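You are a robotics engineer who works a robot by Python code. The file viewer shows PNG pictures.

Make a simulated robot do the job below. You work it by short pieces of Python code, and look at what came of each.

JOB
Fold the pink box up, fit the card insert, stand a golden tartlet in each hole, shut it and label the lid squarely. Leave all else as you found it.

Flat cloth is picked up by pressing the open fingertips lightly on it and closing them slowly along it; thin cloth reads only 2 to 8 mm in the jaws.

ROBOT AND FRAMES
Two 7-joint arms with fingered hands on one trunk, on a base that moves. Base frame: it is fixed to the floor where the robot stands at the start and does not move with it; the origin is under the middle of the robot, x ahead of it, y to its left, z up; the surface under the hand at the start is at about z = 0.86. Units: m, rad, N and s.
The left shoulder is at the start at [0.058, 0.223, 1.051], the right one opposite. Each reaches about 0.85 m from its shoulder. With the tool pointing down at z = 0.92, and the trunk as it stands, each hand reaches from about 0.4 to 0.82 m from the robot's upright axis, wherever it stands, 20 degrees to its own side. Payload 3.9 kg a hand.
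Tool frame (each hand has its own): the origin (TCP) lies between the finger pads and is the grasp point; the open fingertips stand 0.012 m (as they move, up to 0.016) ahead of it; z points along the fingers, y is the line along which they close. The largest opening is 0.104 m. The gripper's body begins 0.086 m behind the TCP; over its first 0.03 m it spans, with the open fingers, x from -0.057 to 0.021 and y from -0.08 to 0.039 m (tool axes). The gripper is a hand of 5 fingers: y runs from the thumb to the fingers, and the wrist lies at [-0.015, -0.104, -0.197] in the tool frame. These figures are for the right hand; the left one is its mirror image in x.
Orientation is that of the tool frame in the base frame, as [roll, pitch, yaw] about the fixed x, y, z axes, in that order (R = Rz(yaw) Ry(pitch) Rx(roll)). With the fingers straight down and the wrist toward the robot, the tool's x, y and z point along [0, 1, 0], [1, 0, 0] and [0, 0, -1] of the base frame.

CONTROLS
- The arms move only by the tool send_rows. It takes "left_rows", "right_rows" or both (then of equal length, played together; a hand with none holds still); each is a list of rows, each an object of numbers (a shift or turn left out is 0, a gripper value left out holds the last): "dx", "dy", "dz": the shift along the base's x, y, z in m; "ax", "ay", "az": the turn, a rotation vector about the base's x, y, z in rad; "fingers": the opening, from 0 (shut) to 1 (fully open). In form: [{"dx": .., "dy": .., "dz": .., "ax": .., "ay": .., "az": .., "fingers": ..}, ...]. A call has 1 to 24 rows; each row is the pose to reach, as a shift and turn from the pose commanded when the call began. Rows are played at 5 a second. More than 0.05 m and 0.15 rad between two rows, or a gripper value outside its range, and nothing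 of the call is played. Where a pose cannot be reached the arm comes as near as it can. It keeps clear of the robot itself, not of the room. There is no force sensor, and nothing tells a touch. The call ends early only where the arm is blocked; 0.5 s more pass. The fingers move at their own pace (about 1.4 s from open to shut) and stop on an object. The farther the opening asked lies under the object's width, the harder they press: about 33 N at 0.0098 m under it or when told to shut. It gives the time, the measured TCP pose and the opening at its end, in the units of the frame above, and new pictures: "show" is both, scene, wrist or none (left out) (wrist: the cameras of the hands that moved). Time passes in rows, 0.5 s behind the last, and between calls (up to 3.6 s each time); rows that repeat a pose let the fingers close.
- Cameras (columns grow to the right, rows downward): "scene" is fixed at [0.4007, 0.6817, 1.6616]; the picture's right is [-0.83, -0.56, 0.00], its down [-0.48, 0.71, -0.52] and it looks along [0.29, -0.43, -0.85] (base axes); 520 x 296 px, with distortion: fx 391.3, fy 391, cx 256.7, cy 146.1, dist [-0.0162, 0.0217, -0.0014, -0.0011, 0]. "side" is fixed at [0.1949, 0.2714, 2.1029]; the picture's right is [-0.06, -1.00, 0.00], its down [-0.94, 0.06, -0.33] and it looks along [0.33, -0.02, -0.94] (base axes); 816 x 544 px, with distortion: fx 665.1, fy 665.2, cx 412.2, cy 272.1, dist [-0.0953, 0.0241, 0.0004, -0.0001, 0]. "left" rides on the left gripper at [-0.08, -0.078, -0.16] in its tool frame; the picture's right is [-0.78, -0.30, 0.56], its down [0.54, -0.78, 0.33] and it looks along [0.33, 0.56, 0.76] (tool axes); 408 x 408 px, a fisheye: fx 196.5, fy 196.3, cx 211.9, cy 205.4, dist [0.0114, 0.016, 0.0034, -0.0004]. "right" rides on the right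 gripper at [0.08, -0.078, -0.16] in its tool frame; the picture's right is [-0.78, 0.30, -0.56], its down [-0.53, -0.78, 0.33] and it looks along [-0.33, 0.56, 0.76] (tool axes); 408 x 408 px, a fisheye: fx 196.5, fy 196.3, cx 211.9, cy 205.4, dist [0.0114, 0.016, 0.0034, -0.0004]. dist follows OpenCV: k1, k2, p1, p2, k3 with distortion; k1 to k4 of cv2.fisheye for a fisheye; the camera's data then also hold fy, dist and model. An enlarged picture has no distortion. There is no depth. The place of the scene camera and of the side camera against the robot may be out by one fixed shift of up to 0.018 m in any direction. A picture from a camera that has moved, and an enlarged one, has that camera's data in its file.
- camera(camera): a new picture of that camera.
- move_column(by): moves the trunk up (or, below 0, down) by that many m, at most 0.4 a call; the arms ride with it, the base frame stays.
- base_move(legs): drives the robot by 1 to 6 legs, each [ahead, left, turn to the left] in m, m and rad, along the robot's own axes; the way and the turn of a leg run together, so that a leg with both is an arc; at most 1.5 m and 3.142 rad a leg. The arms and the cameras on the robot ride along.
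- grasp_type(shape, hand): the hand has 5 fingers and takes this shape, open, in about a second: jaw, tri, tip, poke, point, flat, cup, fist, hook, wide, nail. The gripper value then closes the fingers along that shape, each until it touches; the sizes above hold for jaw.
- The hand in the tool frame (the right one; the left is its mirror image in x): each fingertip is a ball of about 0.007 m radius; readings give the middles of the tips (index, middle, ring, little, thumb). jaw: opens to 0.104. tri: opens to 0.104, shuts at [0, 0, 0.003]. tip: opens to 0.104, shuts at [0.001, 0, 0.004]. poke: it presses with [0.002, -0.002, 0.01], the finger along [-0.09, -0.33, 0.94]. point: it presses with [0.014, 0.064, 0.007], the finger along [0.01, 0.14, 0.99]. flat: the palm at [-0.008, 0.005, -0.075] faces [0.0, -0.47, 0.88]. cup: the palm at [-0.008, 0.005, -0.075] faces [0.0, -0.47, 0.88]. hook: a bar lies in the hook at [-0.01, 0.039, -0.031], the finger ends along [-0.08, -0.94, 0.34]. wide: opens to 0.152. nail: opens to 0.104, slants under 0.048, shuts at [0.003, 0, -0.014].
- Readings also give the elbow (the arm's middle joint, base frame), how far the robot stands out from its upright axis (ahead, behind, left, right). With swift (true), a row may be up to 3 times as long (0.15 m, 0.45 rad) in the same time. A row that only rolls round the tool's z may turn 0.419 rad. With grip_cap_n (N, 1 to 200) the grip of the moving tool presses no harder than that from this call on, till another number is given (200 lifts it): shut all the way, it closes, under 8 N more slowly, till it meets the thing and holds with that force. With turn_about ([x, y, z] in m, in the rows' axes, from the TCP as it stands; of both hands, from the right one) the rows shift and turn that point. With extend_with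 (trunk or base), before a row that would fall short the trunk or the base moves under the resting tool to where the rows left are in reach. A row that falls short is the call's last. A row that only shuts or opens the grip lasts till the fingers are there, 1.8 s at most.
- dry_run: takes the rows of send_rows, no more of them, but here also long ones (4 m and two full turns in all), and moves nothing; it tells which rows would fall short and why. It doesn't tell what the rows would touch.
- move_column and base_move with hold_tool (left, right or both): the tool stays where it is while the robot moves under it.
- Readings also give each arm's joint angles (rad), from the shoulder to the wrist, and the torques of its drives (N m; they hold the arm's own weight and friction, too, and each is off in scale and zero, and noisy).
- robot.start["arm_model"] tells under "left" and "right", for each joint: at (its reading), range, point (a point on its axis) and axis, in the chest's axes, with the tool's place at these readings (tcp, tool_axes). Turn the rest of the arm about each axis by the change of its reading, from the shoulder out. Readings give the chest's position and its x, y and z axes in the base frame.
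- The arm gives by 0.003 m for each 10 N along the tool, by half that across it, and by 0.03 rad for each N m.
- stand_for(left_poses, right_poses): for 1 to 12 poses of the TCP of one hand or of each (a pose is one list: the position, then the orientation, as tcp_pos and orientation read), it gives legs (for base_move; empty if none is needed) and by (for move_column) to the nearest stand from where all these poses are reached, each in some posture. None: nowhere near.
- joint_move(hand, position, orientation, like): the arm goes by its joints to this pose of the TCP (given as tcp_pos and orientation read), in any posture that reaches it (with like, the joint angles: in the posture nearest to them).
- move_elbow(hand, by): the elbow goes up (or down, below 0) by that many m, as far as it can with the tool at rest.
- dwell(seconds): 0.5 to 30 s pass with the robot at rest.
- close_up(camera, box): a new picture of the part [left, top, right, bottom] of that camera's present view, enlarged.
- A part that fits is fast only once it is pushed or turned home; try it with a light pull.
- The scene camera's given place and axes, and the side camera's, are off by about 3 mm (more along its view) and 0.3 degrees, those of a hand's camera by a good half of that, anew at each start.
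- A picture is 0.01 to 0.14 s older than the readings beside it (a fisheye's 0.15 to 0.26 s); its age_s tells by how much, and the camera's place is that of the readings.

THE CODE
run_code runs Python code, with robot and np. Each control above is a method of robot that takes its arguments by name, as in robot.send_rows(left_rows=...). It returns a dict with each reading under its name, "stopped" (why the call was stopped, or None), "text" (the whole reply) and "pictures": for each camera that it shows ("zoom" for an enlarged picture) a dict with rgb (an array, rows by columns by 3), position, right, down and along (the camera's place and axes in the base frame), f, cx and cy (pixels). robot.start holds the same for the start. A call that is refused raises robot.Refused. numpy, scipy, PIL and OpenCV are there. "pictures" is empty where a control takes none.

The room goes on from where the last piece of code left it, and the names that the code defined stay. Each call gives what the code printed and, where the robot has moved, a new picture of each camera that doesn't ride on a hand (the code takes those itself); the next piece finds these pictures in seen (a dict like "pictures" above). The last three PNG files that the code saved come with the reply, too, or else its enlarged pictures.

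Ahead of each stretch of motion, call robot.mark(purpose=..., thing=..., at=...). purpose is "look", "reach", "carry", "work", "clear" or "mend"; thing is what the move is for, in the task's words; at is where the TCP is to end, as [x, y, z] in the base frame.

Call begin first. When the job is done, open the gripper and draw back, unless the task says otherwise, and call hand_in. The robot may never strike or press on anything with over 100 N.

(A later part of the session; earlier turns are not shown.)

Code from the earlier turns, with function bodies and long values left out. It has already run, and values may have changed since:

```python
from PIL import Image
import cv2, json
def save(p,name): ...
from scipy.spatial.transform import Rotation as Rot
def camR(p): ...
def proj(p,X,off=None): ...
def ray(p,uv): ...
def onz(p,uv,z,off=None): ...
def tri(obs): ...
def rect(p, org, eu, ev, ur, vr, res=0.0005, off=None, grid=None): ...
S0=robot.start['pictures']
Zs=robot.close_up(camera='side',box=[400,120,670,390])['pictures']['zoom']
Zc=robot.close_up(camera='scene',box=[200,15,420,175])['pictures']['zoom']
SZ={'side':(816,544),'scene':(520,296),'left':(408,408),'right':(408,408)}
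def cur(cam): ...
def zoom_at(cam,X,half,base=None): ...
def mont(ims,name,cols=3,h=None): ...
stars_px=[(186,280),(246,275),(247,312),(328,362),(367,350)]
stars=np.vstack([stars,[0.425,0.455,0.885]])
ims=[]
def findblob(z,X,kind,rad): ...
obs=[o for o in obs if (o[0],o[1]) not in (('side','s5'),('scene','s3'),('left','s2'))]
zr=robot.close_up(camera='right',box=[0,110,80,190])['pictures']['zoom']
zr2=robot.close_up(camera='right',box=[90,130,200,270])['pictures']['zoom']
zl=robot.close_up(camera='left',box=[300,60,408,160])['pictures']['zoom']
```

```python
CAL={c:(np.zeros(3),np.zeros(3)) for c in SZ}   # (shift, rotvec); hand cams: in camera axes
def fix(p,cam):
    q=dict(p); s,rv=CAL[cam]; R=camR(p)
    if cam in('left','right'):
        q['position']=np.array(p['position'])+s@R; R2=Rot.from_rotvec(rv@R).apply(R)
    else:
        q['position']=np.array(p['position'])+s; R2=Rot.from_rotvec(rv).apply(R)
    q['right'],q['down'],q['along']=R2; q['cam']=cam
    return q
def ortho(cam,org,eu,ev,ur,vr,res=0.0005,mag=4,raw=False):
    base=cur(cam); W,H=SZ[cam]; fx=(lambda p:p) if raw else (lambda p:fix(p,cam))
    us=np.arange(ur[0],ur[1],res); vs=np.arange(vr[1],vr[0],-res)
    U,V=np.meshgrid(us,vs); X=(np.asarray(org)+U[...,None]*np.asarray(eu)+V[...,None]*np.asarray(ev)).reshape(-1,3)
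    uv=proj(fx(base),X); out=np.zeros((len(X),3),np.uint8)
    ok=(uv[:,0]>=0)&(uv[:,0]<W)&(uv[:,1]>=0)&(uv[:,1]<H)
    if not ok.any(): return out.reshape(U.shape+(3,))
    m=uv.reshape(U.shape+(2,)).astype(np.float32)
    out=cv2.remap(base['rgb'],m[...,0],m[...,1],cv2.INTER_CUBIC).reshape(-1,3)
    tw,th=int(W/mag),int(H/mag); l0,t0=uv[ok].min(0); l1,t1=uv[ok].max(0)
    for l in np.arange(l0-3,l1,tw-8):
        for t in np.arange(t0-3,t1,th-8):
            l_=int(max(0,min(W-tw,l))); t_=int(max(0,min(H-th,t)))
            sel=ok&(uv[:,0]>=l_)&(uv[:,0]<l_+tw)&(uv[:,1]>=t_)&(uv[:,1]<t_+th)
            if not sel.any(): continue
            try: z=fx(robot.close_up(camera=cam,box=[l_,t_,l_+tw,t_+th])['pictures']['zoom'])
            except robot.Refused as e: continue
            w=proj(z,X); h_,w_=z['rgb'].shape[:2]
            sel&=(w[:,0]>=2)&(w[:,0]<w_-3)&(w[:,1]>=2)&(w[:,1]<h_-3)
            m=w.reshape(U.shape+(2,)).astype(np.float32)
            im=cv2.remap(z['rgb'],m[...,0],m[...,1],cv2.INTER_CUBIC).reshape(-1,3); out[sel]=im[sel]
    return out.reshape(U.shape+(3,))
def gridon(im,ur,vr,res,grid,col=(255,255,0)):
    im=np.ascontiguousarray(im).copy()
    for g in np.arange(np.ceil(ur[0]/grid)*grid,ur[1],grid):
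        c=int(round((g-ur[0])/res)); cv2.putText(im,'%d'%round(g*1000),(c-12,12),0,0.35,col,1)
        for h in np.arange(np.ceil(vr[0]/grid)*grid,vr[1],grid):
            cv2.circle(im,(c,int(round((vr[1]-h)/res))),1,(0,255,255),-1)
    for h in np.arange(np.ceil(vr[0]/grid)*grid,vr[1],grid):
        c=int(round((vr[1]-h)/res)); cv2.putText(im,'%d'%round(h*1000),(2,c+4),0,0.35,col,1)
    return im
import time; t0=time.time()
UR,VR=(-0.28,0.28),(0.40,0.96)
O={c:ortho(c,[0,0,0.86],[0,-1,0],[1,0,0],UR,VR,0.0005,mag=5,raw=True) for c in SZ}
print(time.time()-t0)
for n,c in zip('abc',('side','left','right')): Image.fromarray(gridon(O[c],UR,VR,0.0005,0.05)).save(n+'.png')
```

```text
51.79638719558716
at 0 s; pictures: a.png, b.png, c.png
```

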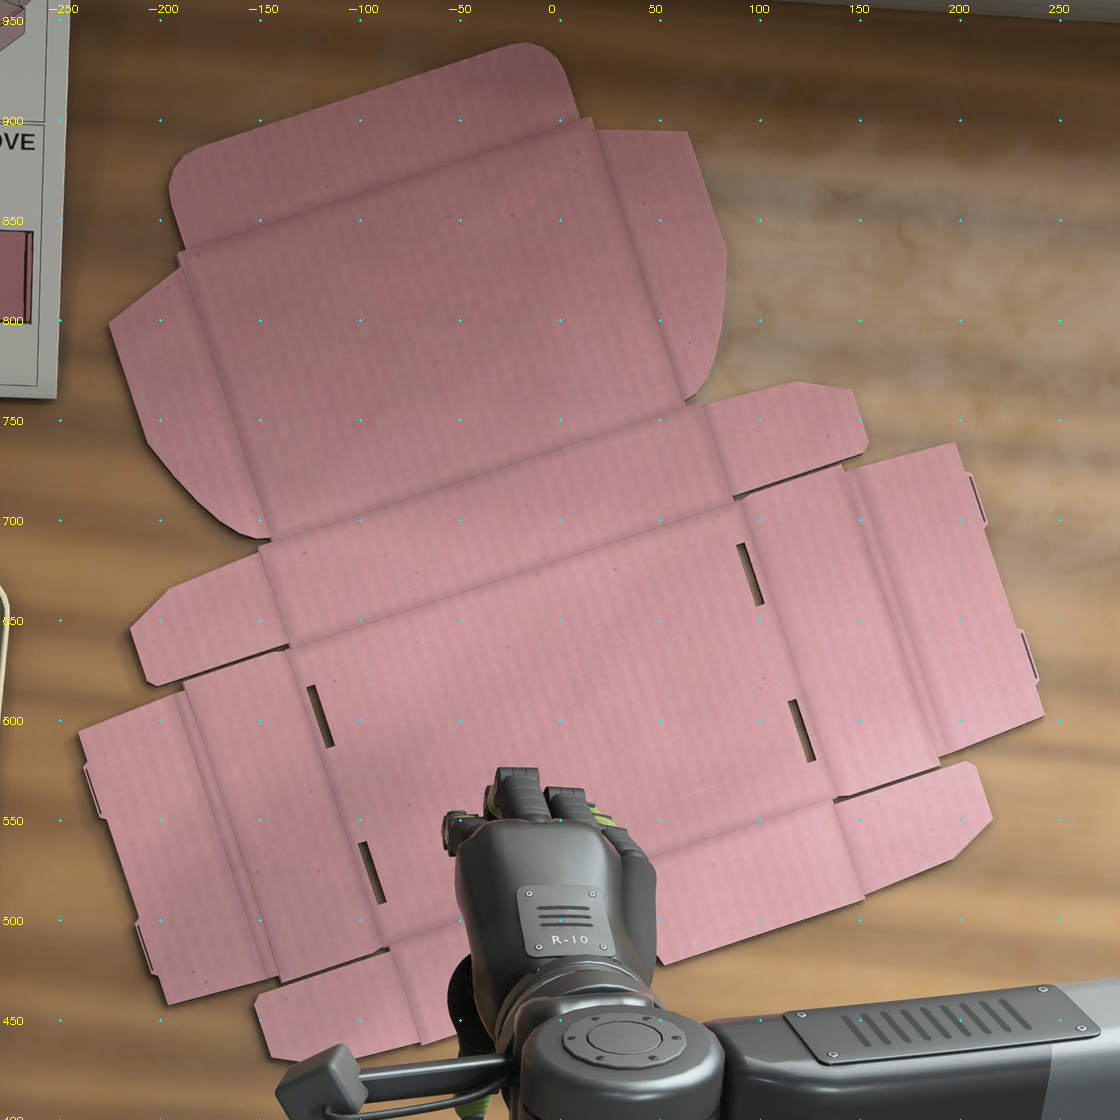

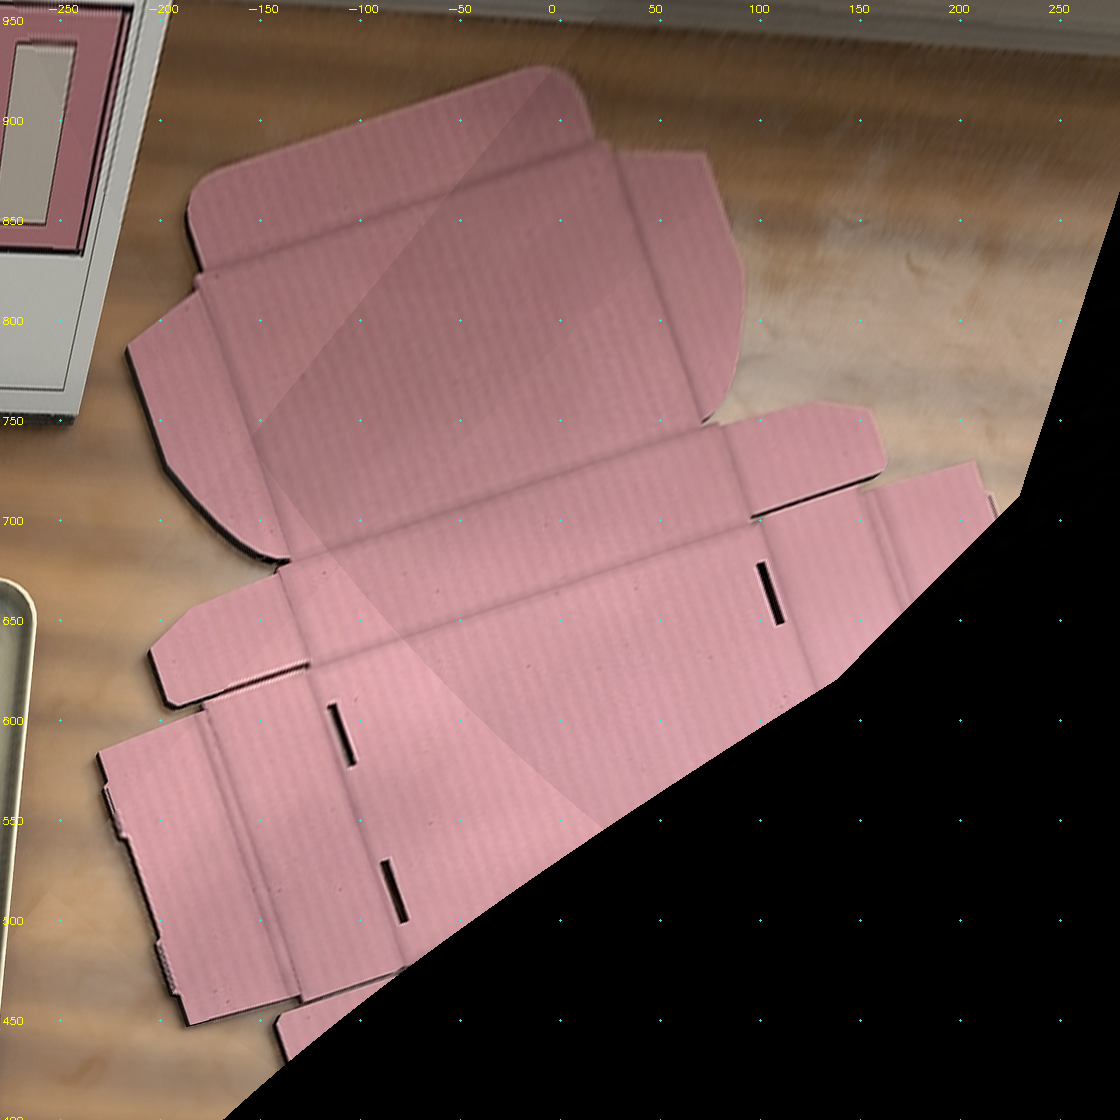

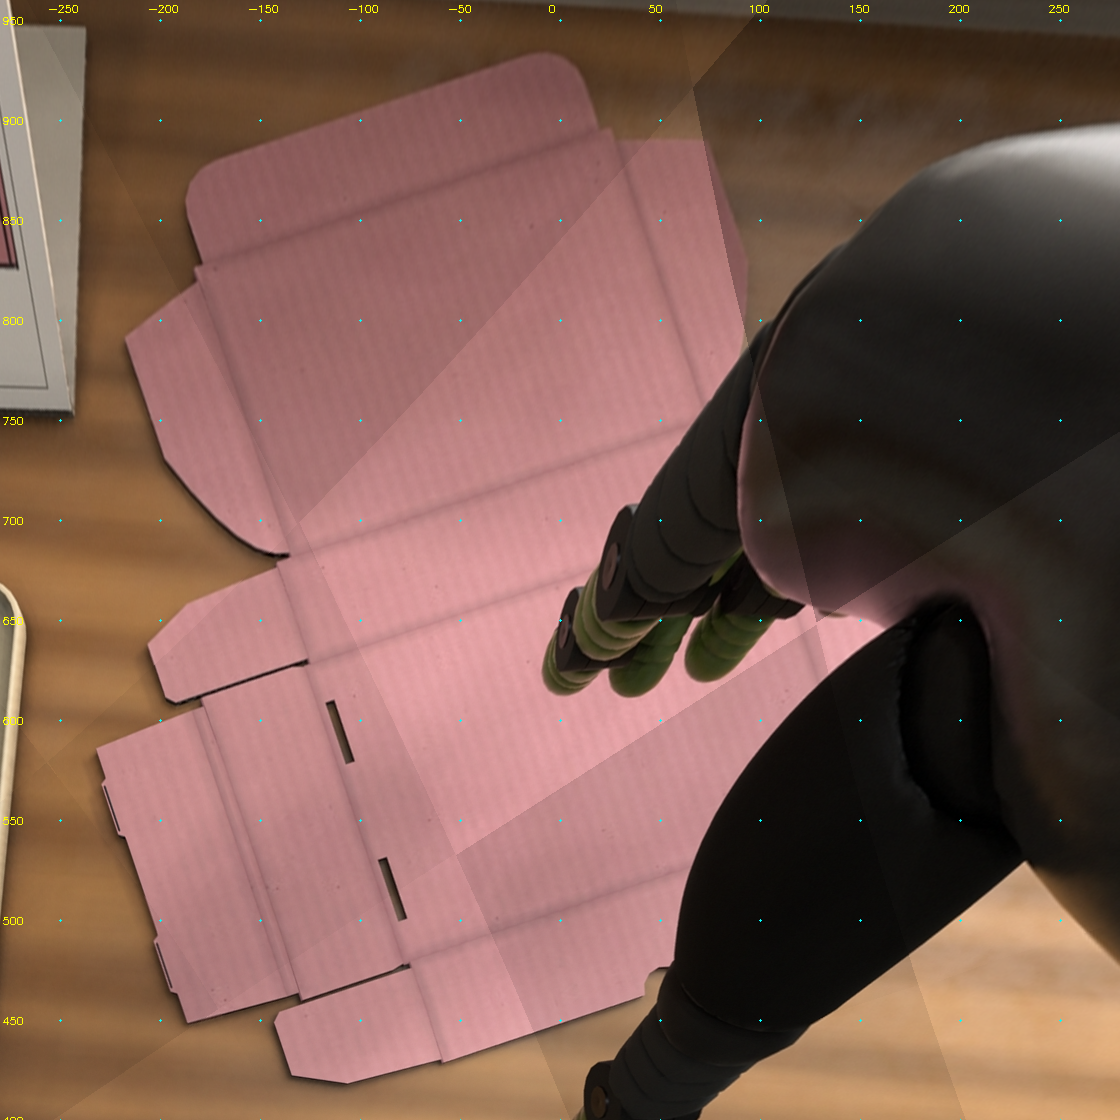

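```python
Image.fromarray(gridon(O['scene'],UR,VR,0.0005,0.05)).save('a.png')
Image.fromarray(zr['rgb']).resize((1224,1224),Image.BICUBIC).save('b.png')
```

```text
at 0 s; pictures: a.png, b.png
```

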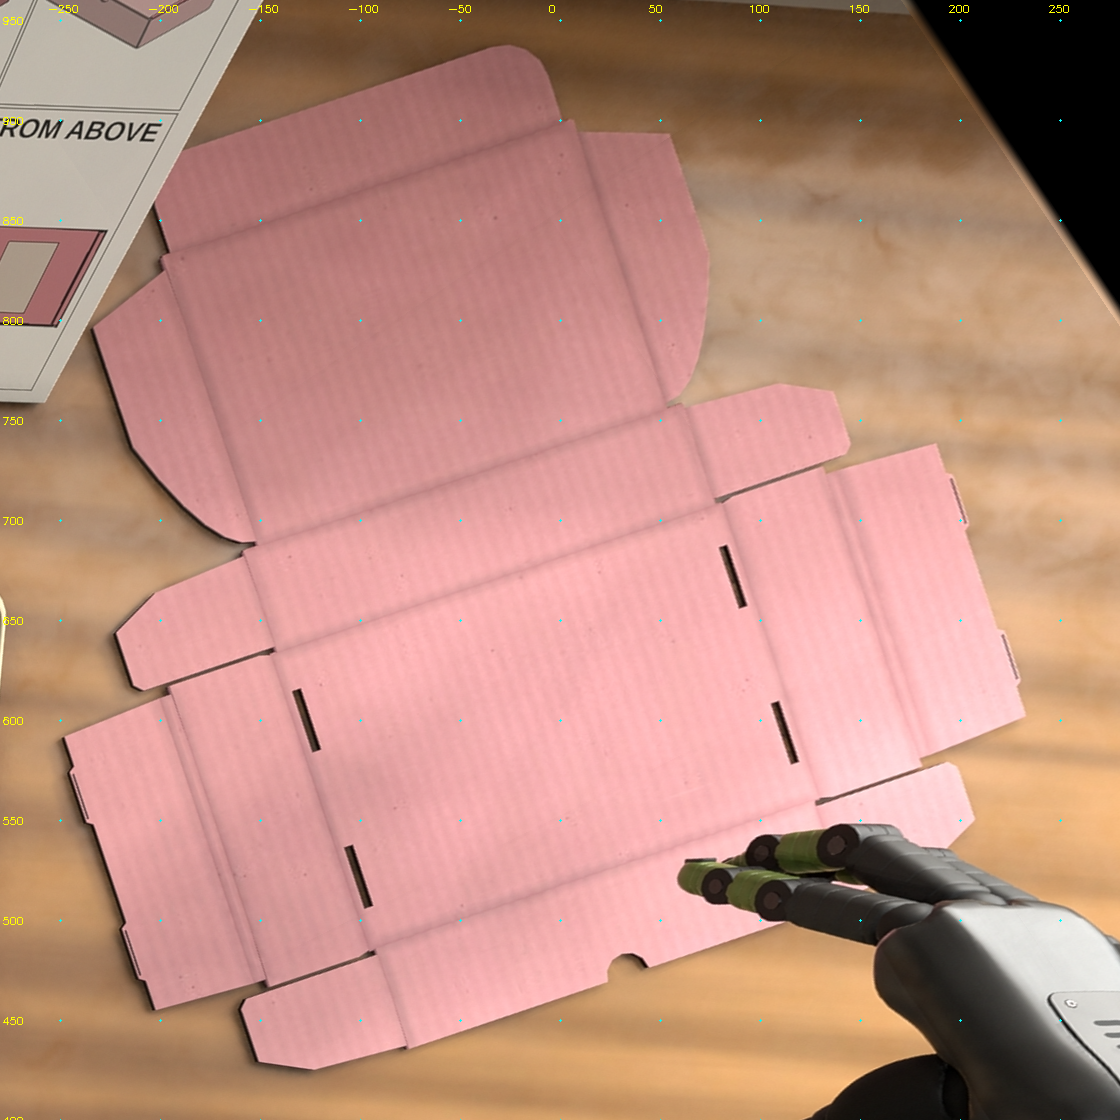

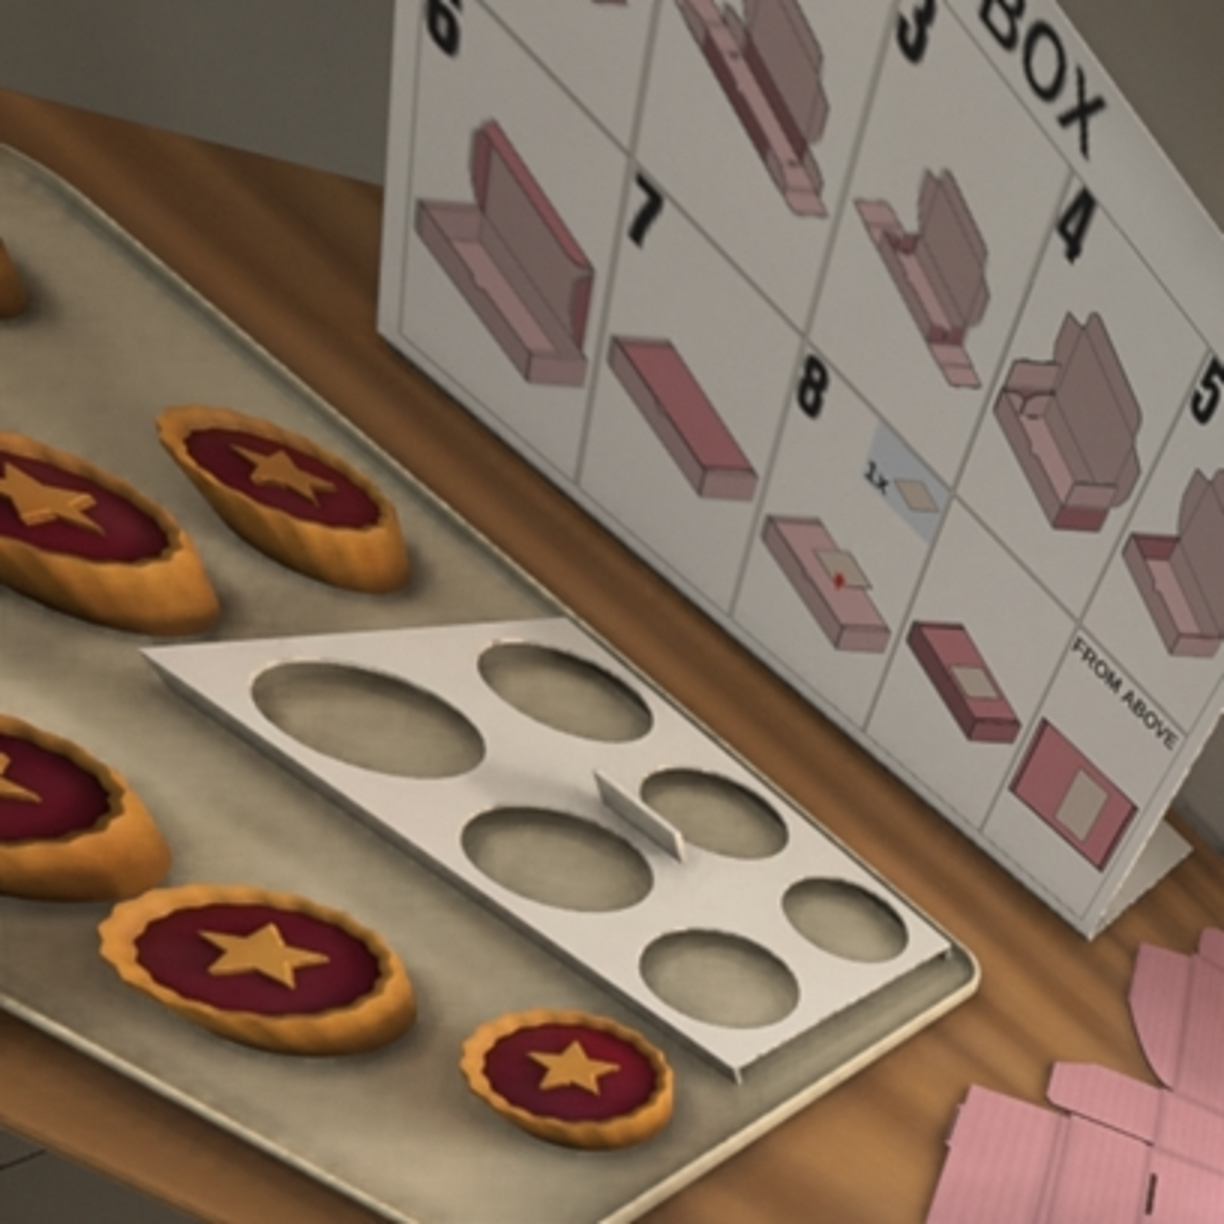

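```python
from scipy.optimize import least_squares
pk={'A':dict(side=(79,732),left=(99,753),right=(97,749),scene=(65,738)),
'B':dict(side=(168,1005),left=(190,1024),right=(188,1022),scene=(155,1009)),
'C':dict(side=(108,325),left=(128,346),right=(125,339),scene=(93,328)),
'D':dict(side=(688,132),left=(706,152),right=(706,140),scene=(670,134)),
'E':dict(side=(320.5,716),left=(341.5,735),right=(340,732),scene=(306.5,720)),
'F':dict(side=(372,872.5),left=(394,891),right=(392.5,888.5),scene=(358.5,876.5)),
'G':dict(side=(750,574),left=(770,593),scene=(732.5,576.5)),
'H':dict(side=(955,442),left=(975,461),scene=(936,444)),
'I':dict(side=(591,118),left=(609,141),right=(611,129),scene=(574,120)),
'J':dict(side=(1044,715),scene=(1025,716)),
'K':dict(side=(422,1044),right=(443,1062),scene=(408,1049)),
}
RO=[] # cam,name,dir(world nominal)
for n,d in pk.items():
    for c,(u,v) in d.items():
        X=np.array([VR[1]-v*0.0005,-(UR[0]+u*0.0005),0.86]); dd=X-S0[c]['position']; RO.append((c,n,dd/np.linalg.norm(dd)))
for c,n,z,uv in obs: RO.append((c,n,ray(z,uv)[0]))
for n,uv in (('s4',(573,1066)),('s3',(262,953)),('s1',(285,472))): RO.append(('right',n,ray(zr,(np.array(uv)+0.5)/3-0.5)[0]))
names=sorted({n for c,n,d in RO}); cams=['side','scene','left','right']
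def init(n):
    if n[0]=='s': return stars[int(n[1])]
    u,v=pk[n]['side']; return np.array([VR[1]-v*0.0005-0.01,-(UR[0]+u*0.0005)-0.01,0.86])
x0=np.concatenate([np.zeros(3+24),[0.86,0.885],np.concatenate([init(n)[:2] for n in names])])
def unp(x):
    sh=x[:3]; C={c:(x[3+6*i:6+6*i],x[6+6*i:9+6*i]) for i,c in enumerate(cams)}
    P={n:np.r_[x[29+2*i:31+2*i],x[28] if n[0]=='s' else x[27]] for i,n in enumerate(names)}
    return sh,C,P
def resf(x):
    sh,C,P=unp(x); r=[]
    for c,n,d in RO:
        pos=S0[c]['position']+C[c][0]+(sh if c in('side','scene') else 0); dd=Rot.from_rotvec(C[c][1]).apply(d)
        e=P[n]-pos; r+=list((e-dd*(e@dd))/0.0005)
    for c in cams:
        k=1 if c in('side','scene') else 0.55
        Rm=camR(S0[c]); s=Rm@C[c][0]
        r+=list(s/(np.array([0.002,0.002,0.004])*k))+list(C[c][1]/(0.0035*k))
    r+=list(sh/0.012); r.append((x[27]-0.862)/0.004)
    return np.array(r)
sol=least_squares(resf,x0); sh,C,P=unp(sol.x); print(sol.cost,sh,sol.x[27:29]); 
for c in cams: print(c,C[c][0],np.degrees(C[c][1]))
cov=np.linalg.inv(sol.jac.T@sol.jac); print(np.sqrt(np.diag(cov))[[0,1,2,27,28,29,30]])
print(np.round(np.linalg.norm(sol.fun[:3*len(RO)].reshape(-1,3),axis=1)*0.5,1))
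for n in names: print(n,P[n])
```

```text
10.722767289152246 [-0.0058 -0.012  -0.0018] [0.8616 0.8873]
side [-0.0015  0.0004  0.0011] [0.0382 0.088  0.1696]
scene [ 0.0015 -0.0015 -0.0017] [-0.3003  0.1205 -0.1233]
left [0.0002 0.0001 0.0004] [ 0.0203 -0.0923  0.0459]
right [-0.0001 -0.0001 -0.0005] [ 0.066   0.0542 -0.0239]
[0.0025 0.0028 0.004  0.0021 0.002  0.0018 0.001 ]
[0.3 0.2 0.  0.3 0.2 0.2 0.2 0.2 0.2 0.2 0.1 0.3 0.4 0.1 0.8 0.2 0.1 0.3 0.3 0.1 0.1 0.4 0.1 0.2 0.1 0.  0.2 0.  0.1 0.1 0.3 0.4 0.3 0.4 0.1 0.2 0.5 0.3 0.3
 0.  0.1 0.1 0.1 0.1 0.1 0.1 0.2 0.1 0.2 0.1 0.1 0.5 0.2 0.2]
A [0.5836 0.2311 0.8616]
B [0.4482 0.1861 0.8616]
C [0.787  0.217  0.8616]
D [ 0.8841 -0.0715  0.8616]
E [0.5922 0.1105 0.8616]
F [0.5143 0.0845 0.8616]
G [ 0.6636 -0.1033  0.8616]
H [ 0.7296 -0.2054  0.8616]
I [ 0.8906 -0.0237  0.8616]
J [ 0.5938 -0.2501  0.8616]
K [0.4283 0.0594 0.8616]
s0 [0.6221 0.6786 0.8873]
s1 [0.6269 0.5619 0.8873]
s2 [0.5504 0.5556 0.8873]
s3 [0.4475 0.4032 0.8873]
s4 [0.4655 0.3287 0.8873]
s5 [0.452  0.4759 0.8873]
at 0 s; pictures: none, as the robot has not moved
```

```python
for c in ('side','scene'): CAL[c]=(C[c][0]+sh,C[c][1])
for c in ('left','right'):
    Rm=camR(S0[c]); CAL[c]=(Rm@C[c][0],Rm@C[c][1])
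ctr=(P['A']+P['B']+P['H']+P['J'])/4
e=(P['H']+P['J']-P['A']-P['B']); e/=np.linalg.norm(e); th=np.arctan2(e[0],-e[1]); print(ctr,np.degrees(th))
class BF:
    def __init__(s,c,th): s.set(c,th)
    def set(s,c,th):
        s.c=np.array([c[0],c[1],0.86]); s.th=th; s.u=np.array([np.sin(th),-np.cos(th),0]); s.v=np.array([np.cos(th),np.sin(th),0]); s.M=np.array([s.u,s.v,[0,0,1]]).T
    def w(s,u,v=None,h=None):
        q=np.array([u,v,h]) if v is not None else np.asarray(u,float)
        return s.c+q@s.M.T
    def l(s,X): return (np.asarray(X)-s.c)@s.M
B=BF(ctr,th)
ur,vr=(-0.26,0.26),(-0.15,0.35)
im=ortho('side',B.w(0,0,0.0016),B.u,B.v,ur,vr,0.0004,mag=5)
Image.fromarray(gridon(im,ur,vr,0.0004,0.02)).save('a.png')
ur,vr=(-0.26,-0.06),(-0.15,0.15)
im=ortho('right',B.w(0,0,0.0016),B.u,B.v,ur,vr,0.0002,mag=6)
Image.fromarray(gridon(im,ur,vr,0.0002,0.01)).save('b.png')
```

```text
[ 0.5888 -0.0096  0.8616] 18.480926338529006
at 0 s; pictures: a.png, b.png
```

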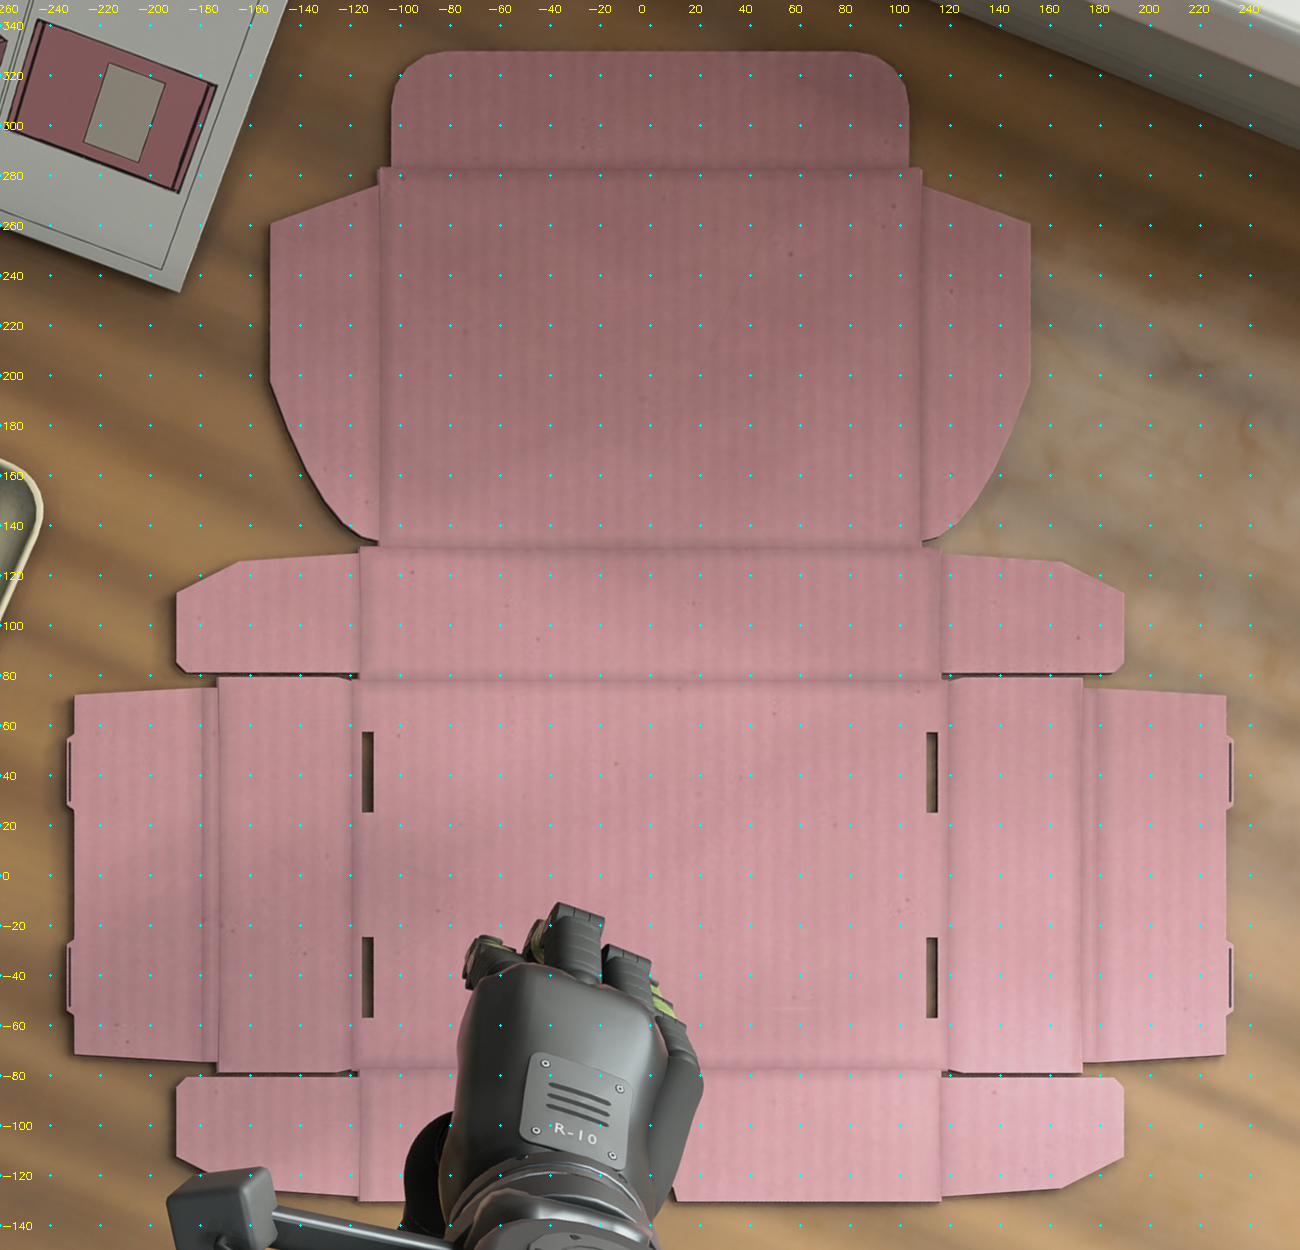

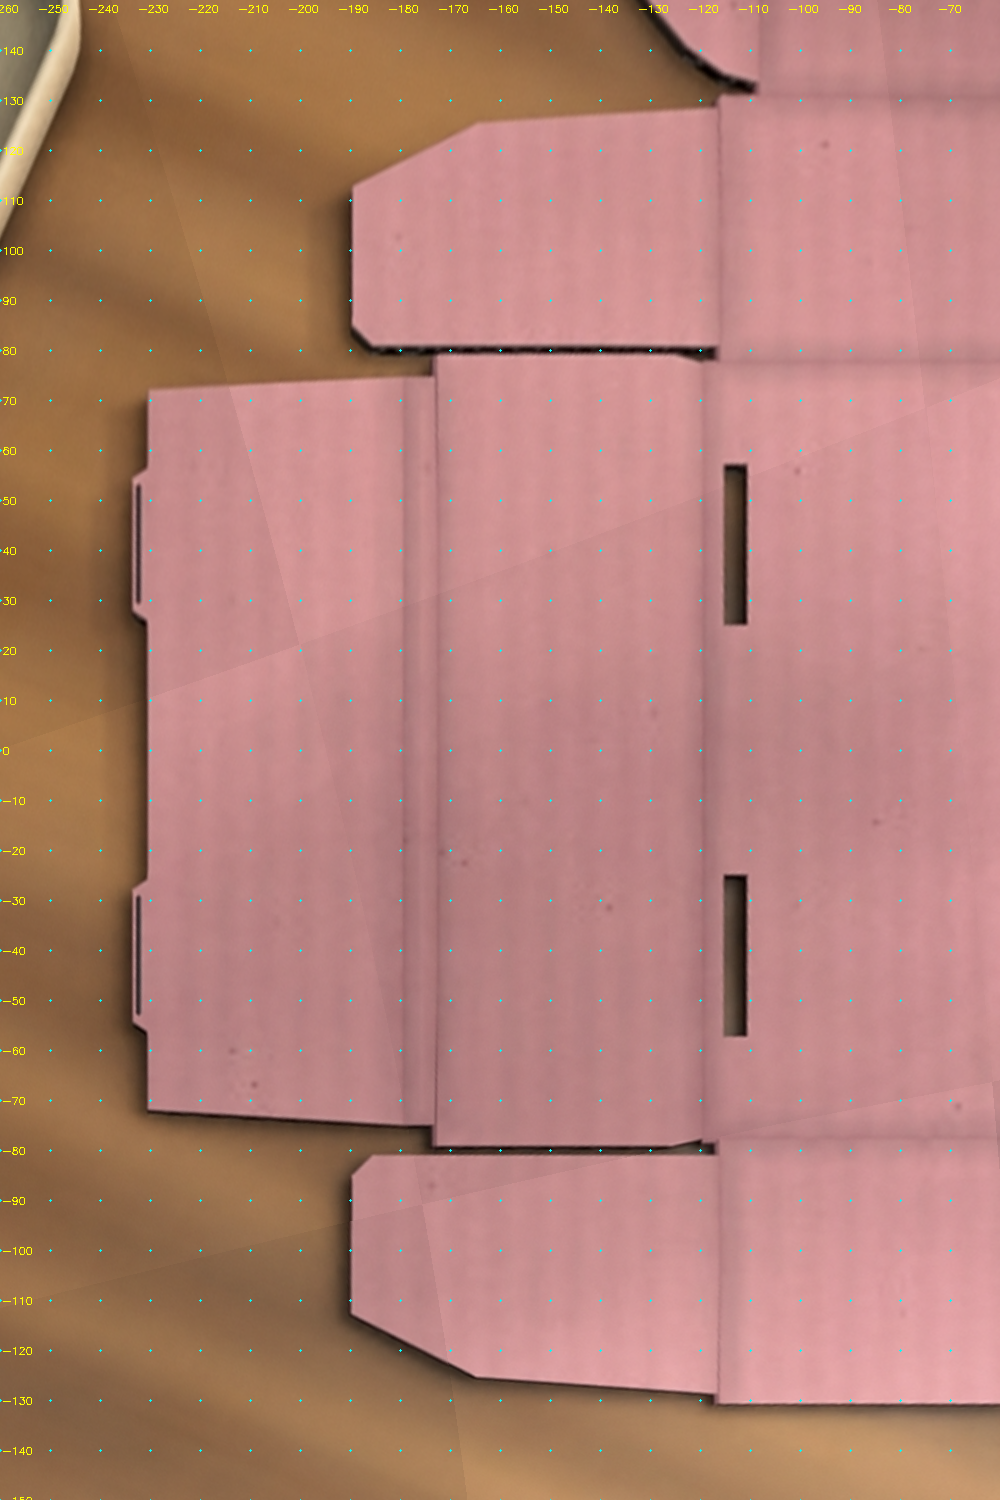

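```python
def Rof(o): return Rot.from_euler('xyz',o).as_matrix()
ST=robot.start
def tipsw(hand,st=None):
    st=st or ST; return np.array(st[hand+'_tcp_pos'])+np.array(st[hand+'_fingertips'])@Rof(st[hand+'_orientation']).T
def zoom(cam,X,half):
    base=fix(cur(cam),cam); return fix(zoom_at(cam,X,half,base),cam)
def draw(z,X,r=None,col=(255,0,0)):
    im=z['rgb']=np.ascontiguousarray(z['rgb']).copy()
    for x in np.atleast_2d(X):
        u,v=proj(z,x)[0]; d=(x-z['position'])@z['along']
        if d>0 and abs(u)<5000 and abs(v)<5000: cv2.circle(im,(int(round(u)),int(round(v))),int(round(r/d*z['f'])) if r else 2,col,1,cv2.LINE_AA)
    return z
T=tipsw('right'); TL=tipsw('left')
ims=[draw(zoom('scene',T[0],30),T,0.007),draw(zoom('scene',T[4],30),T,0.007),draw(zoom('right',T[0],34),T,0.007),draw(zoom('right',T[4],34),T,0.007),draw(zoom('scene',TL[0],30),TL,0.007),draw(zoom('left',TL[4],34),TL,0.007)]
mont(ims,'a.png',2,h=450)
ims=[zoom('left',B.w(-0.23,0.04,0),20),zoom('scene',B.w(-0.23,0.04,0),25),zoom('left',T.mean(0)+[0,0,0.05],50),zoom('right',TL.mean(0)+[0,0,0.05],50)]
mont(ims,'b.png',2,h=450)
```

```text
at 0 s; pictures: a.png, b.png
```

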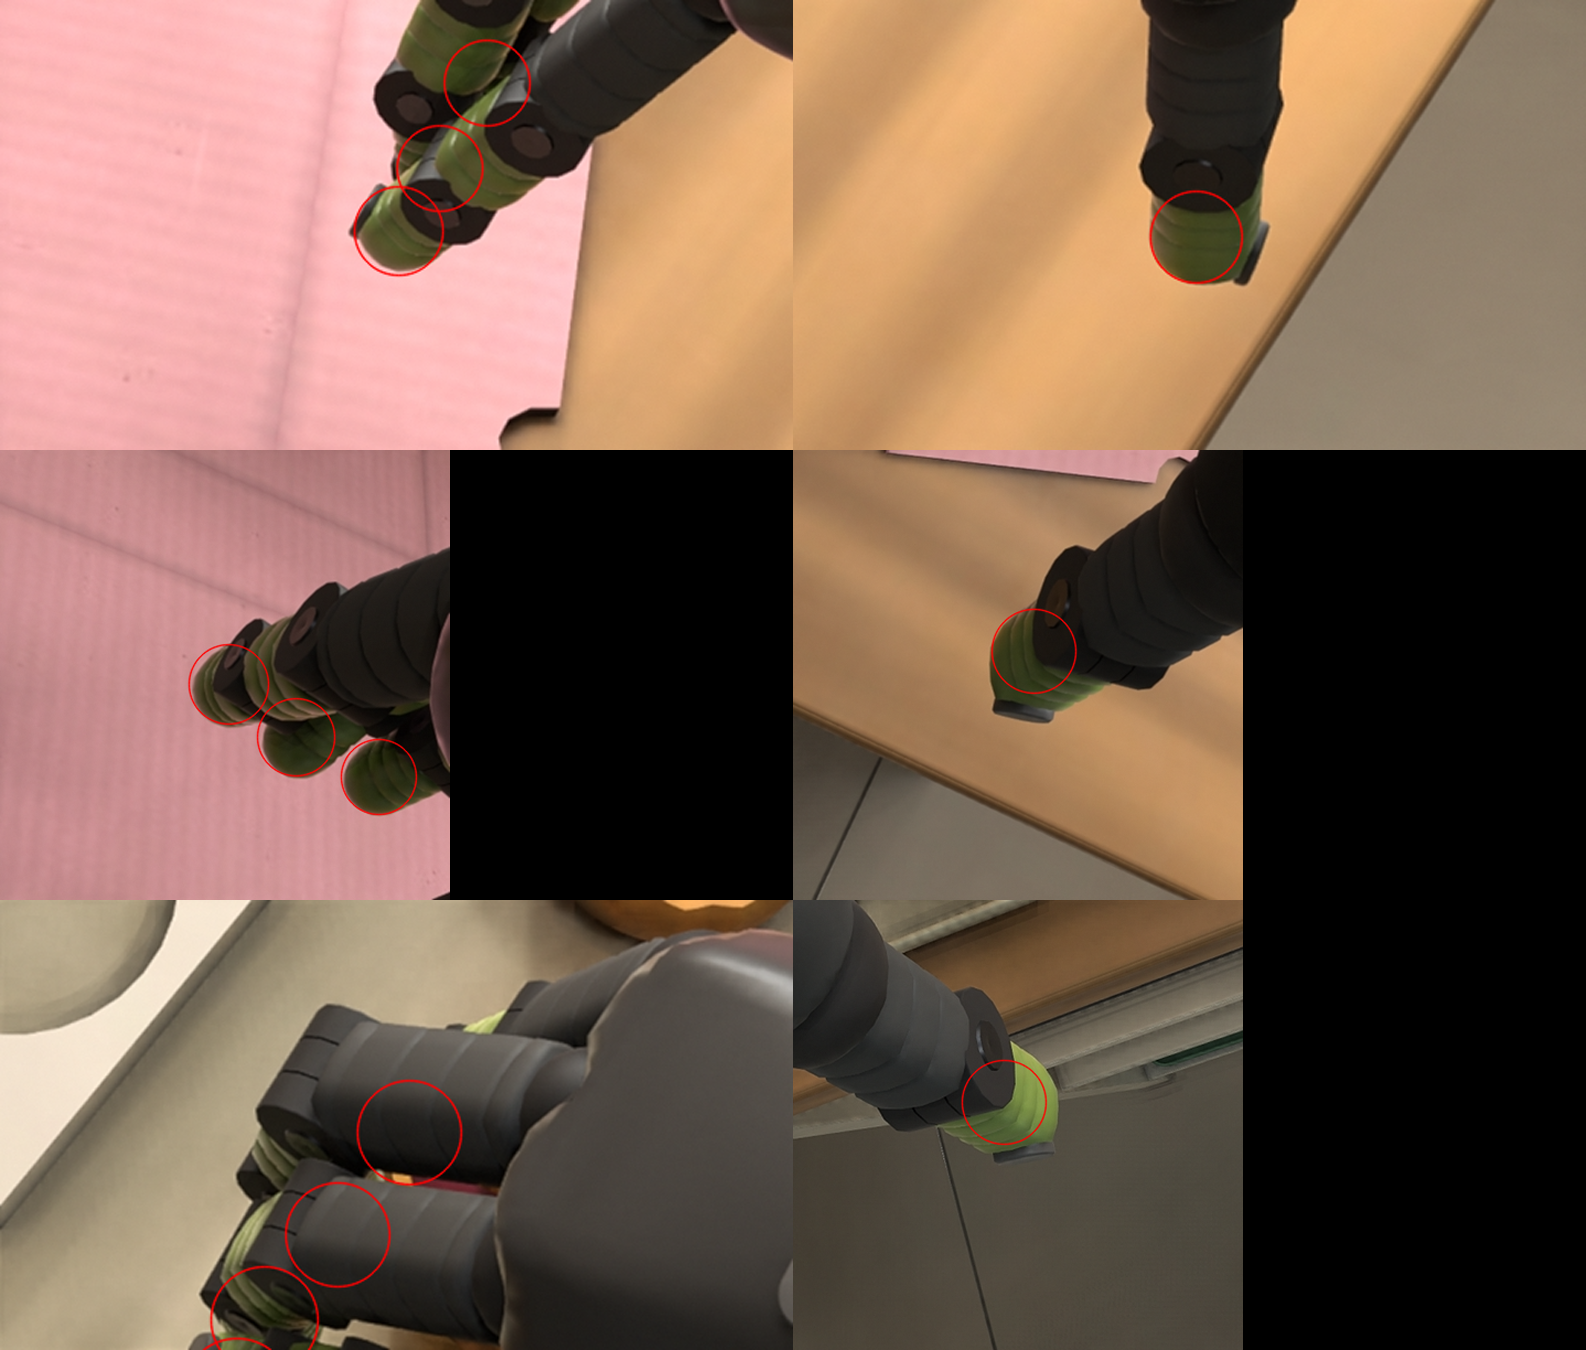

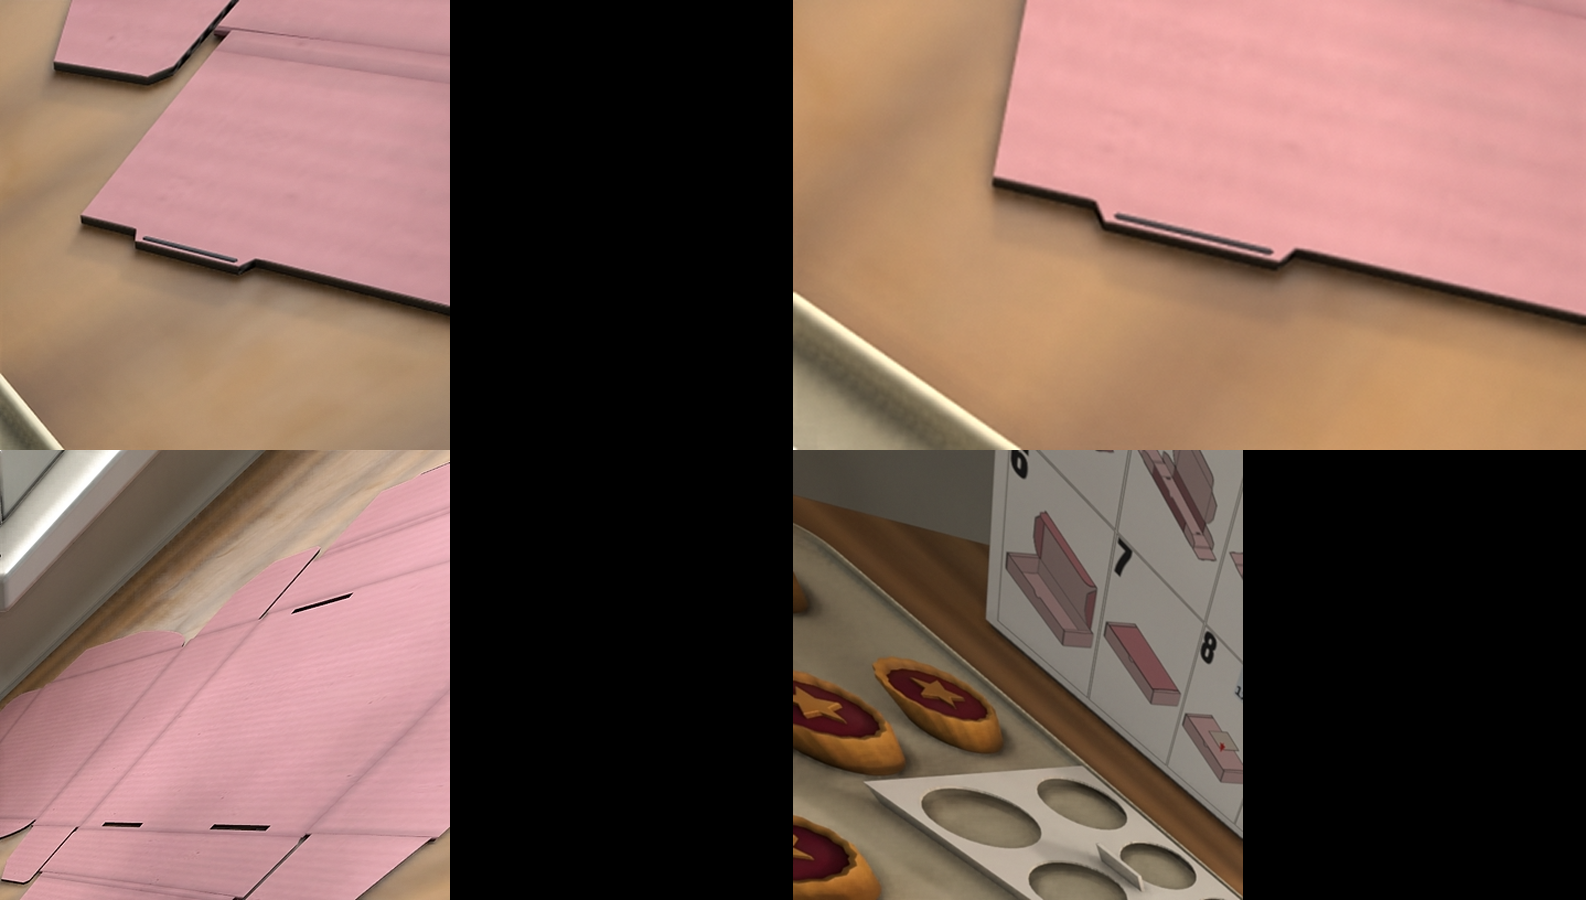

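```python
from scipy.spatial.transform import Slerp
from scipy.interpolate import PchipInterpolator
Zv=np.array([0,0,1.0])
def TO(yh,tilt=0,roll=0):
    yh=np.array(yh,float); yh[2]=0; yh/=np.linalg.norm(yh); z=-Zv; x=np.cross(yh,z)
    R=np.array([x,yh,z]).T
    return R@Rot.from_euler('y',roll,degrees=True).as_matrix()@Rot.from_euler('x',-tilt,degrees=True).as_matrix()
CMD={h:[np.array(ST[h+'_tcp_pos'],float),Rof(ST[h+'_orientation']),1.0] for h in('left','right')}
def upd(r):
    global ST
    ST={**ST,**{k:v for k,v in r.items() if k not in('pictures',)}}
    return r
def meas(h): return np.array(ST[h+'_tcp_pos']),Rof(ST[h+'_orientation'])
def resync(h):
    p,R=meas(h); CMD[h][0]=p; CMD[h][1]=R
def ang(Ra,Rb): return np.linalg.norm(Rot.from_matrix(Rb@Ra.T).as_rotvec())
def path(h,wps,v=0.035,w=0.13,start=None,ease=True,df=0.14):
    # wps: (p,R,f[,v]) ; smooth rows through the waypoints
    s=start or CMD[h]; Ps=[np.array(s[0])]; Rs=[s[1]]; Fs=[s[2]]; T=[0.0]
    for wp in wps:
        p=np.array(wp[0],float) if wp[0] is not None else Ps[-1]; R=wp[1] if wp[1] is not None else Rs[-1]; f=wp[2] if wp[2] is not None else Fs[-1]
        vv=wp[3] if len(wp)>3 else v
        T.append(T[-1]+max(np.linalg.norm(p-Ps[-1])/vv,ang(Rs[-1],R)/w,abs(f-Fs[-1])/df,0.05)); Ps.append(p); Rs.append(R); Fs.append(f)
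    T=np.array(T); ip=PchipInterpolator(T,np.array(Ps)); sl=Slerp(T,Rot.from_matrix(Rs))
    n=max(1,int(np.ceil(T[-1]+(1 if ease and T[-1]>2 else 0))))
    while True:
        k=np.arange(1,n+1,dtype=float)
        if ease and n>=4:
            sp=np.ones(n); sp[0]=sp[-1]=0.5; k=np.cumsum(sp)/sp.sum()*n
        t=np.clip(k/n*T[-1],0,T[-1])
        rows=[(ip(x),sl(x).as_matrix(),float(np.interp(x,T,Fs))) for x in t]
        pr=[tuple(s)]+rows
        if all(np.linalg.norm(a[0]-b[0])<0.049 and ang(a[1],b[1])<0.148 for a,b in zip(pr[:-1],pr[1:])): return rows
        n+=1
def rel(h,rows,s=None):
    s=s or CMD[h]; out=[]
    for p,R,f in rows:
        d=p-s[0]; a=Rot.from_matrix(R@s[1].T).as_rotvec()
        out.append(dict(dx=float(d[0]),dy=float(d[1]),dz=float(d[2]),ax=float(a[0]),ay=float(a[1]),az=float(a[2]),fingers=float(np.clip(f,0,1))))
    return out
def stretch(h,rows,n,start=None):
    s=start or CMD[h]; pr=[tuple(s)]+list(rows); T=np.arange(len(pr)); t=np.arange(1,n+1)/n*T[-1]
    ip=PchipInterpolator(T,np.array([r[0] for r in pr])); sl=Slerp(T,Rot.from_matrix([r[1] for r in pr]))
    return [(ip(x),sl(min(x,T[-1])).as_matrix(),float(np.interp(x,T,[r[2] for r in pr]))) for x in t]
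def status():
    for h in('left','right'):
        p,R=meas(h); print(h,'tcp',p,'err mm',np.round((p-CMD[h][0])*1000,1),'rot',np.round(np.degrees(Rot.from_matrix(R@CMD[h][1].T).as_rotvec()),1),'w',ST[h+'_width'],'elbow',ST[h+'_elbow'],'q',ST[h+'_joint angles'])
    print('t',ST['t'],'chest',ST['chest position'])
def play(left=None,right=None,quiet=False,**kw):
    n=max(len(left or []),len(right or [])); D={}
    for h,r in(('left',left),('right',right)):
        if r: D[h]=list(r)+[r[-1]]*(n-len(r))
    nch=(n+23)//24; sz=(n+nch-1)//nch
    for i in range(0,n,sz):
        r=upd(robot.send_rows(**{h+'_rows':rel(h,D[h][i:i+sz]) for h in D},**kw))
        for h in D: CMD[h]=list(D[h][min(i+sz,n)-1])
        if r['stopped'] or 'short' in r['text']:
            print('STOPPED',r['stopped'],r['text'][:700]); status(); return False
    if not quiet: status()
    return True
def dry(left=None,right=None):
    a={}; n=max(len(left or []),len(right or []))
    for h,r in(('left',left),('right',right)):
        if r:
            r=list(r)+[r[-1]]*(n-len(r))
            if n>24: r=[r[int(round(i))] for i in np.linspace(0,n-1,24)]
            a[h+'_rows']=rel(h,r)
    print(robot.dry_run(**a)['text'])
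def mark(p,t,at): robot.mark(purpose=p,thing=t,at=[float(x) for x in at])
mark('reach','pink box front wall',B.w(0.05,-0.17,0.012))
r=upd(robot.grasp_type(shape='nail',hand='right')); print(r['text'])
T=tipsw('right')
ims=[draw(zoom('scene',T[[0,4]].mean(0)+[0,0,0.03],55),T,0.007),draw(zoom('right',T[[0,4]].mean(0),70),T,0.007),draw(zoom('scene',T[0],22),T,0.007),draw(zoom('side',T[0],40),T,0.007)]
mont(ims,'a.png',2,h=450)
```

```text
t: 0.9
left_tcp_pos: [0.4029, 0.4529, 1.002]
left_orientation: [-3.14, 0.002, 1.573]
left_width: 0.1034
left_shape: jaw
left_fingertips: [[-0.006, 0.0577, 0.0031], [0.0112, 0.0585, 0.0037], [0.0278, 0.0603, -0.0003], [0.0431, 0.0564, -0.0193], [0.0001, -0.0588, 0.0017]]
left_joint angles: [0.883, 1.873, -0.386, 2.005, 1.728, -1.169, 0.333]
left_joint torques: [3.84, 11.45, 5.78, -2.82, -0.22, 0.61, -0.1]
left_elbow: [0.0137, 0.5397, 1.131]
right_tcp_pos: [0.431, 0.0663, 1.0319]
right_orientation: [-3.14, 0.0, 1.57]
right_width: 0.1034
right_shape: nail
right_fingertips: [[0.0014, 0.0587, 0.0023], [-0.0094, -0.0037, -0.042], [-0.0255, -0.0084, -0.0501], [-0.036, -0.0105, -0.0548], [0.0001, -0.0589, 0.002]]
right_joint angles: [2.244, 0.152, -1.484, 1.803, -1.689, 1.667, -1.503]
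right_joint torques: [13.61, 1.94, 6.31, -2.08, -0.9, 0.11, 0.12]
right_elbow: [0.3432, -0.2541, 1.2109]
trunk travel left (down, up): [-0.175, 0.216]
robot x, y, heading: [-0.0035, -0.0001, 0.001]
stands out: [0.498, 0.424, 0.611, 0.305]
chest position: [0.019, 0.002, 1.0568]
chest axes: [[0.9859, -0.0004, -0.1673], [0.0, 1.0, -0.0023], [0.1673, 0.0022, 0.9859]]
at 1 s; pictures: scene, side, a.png
```

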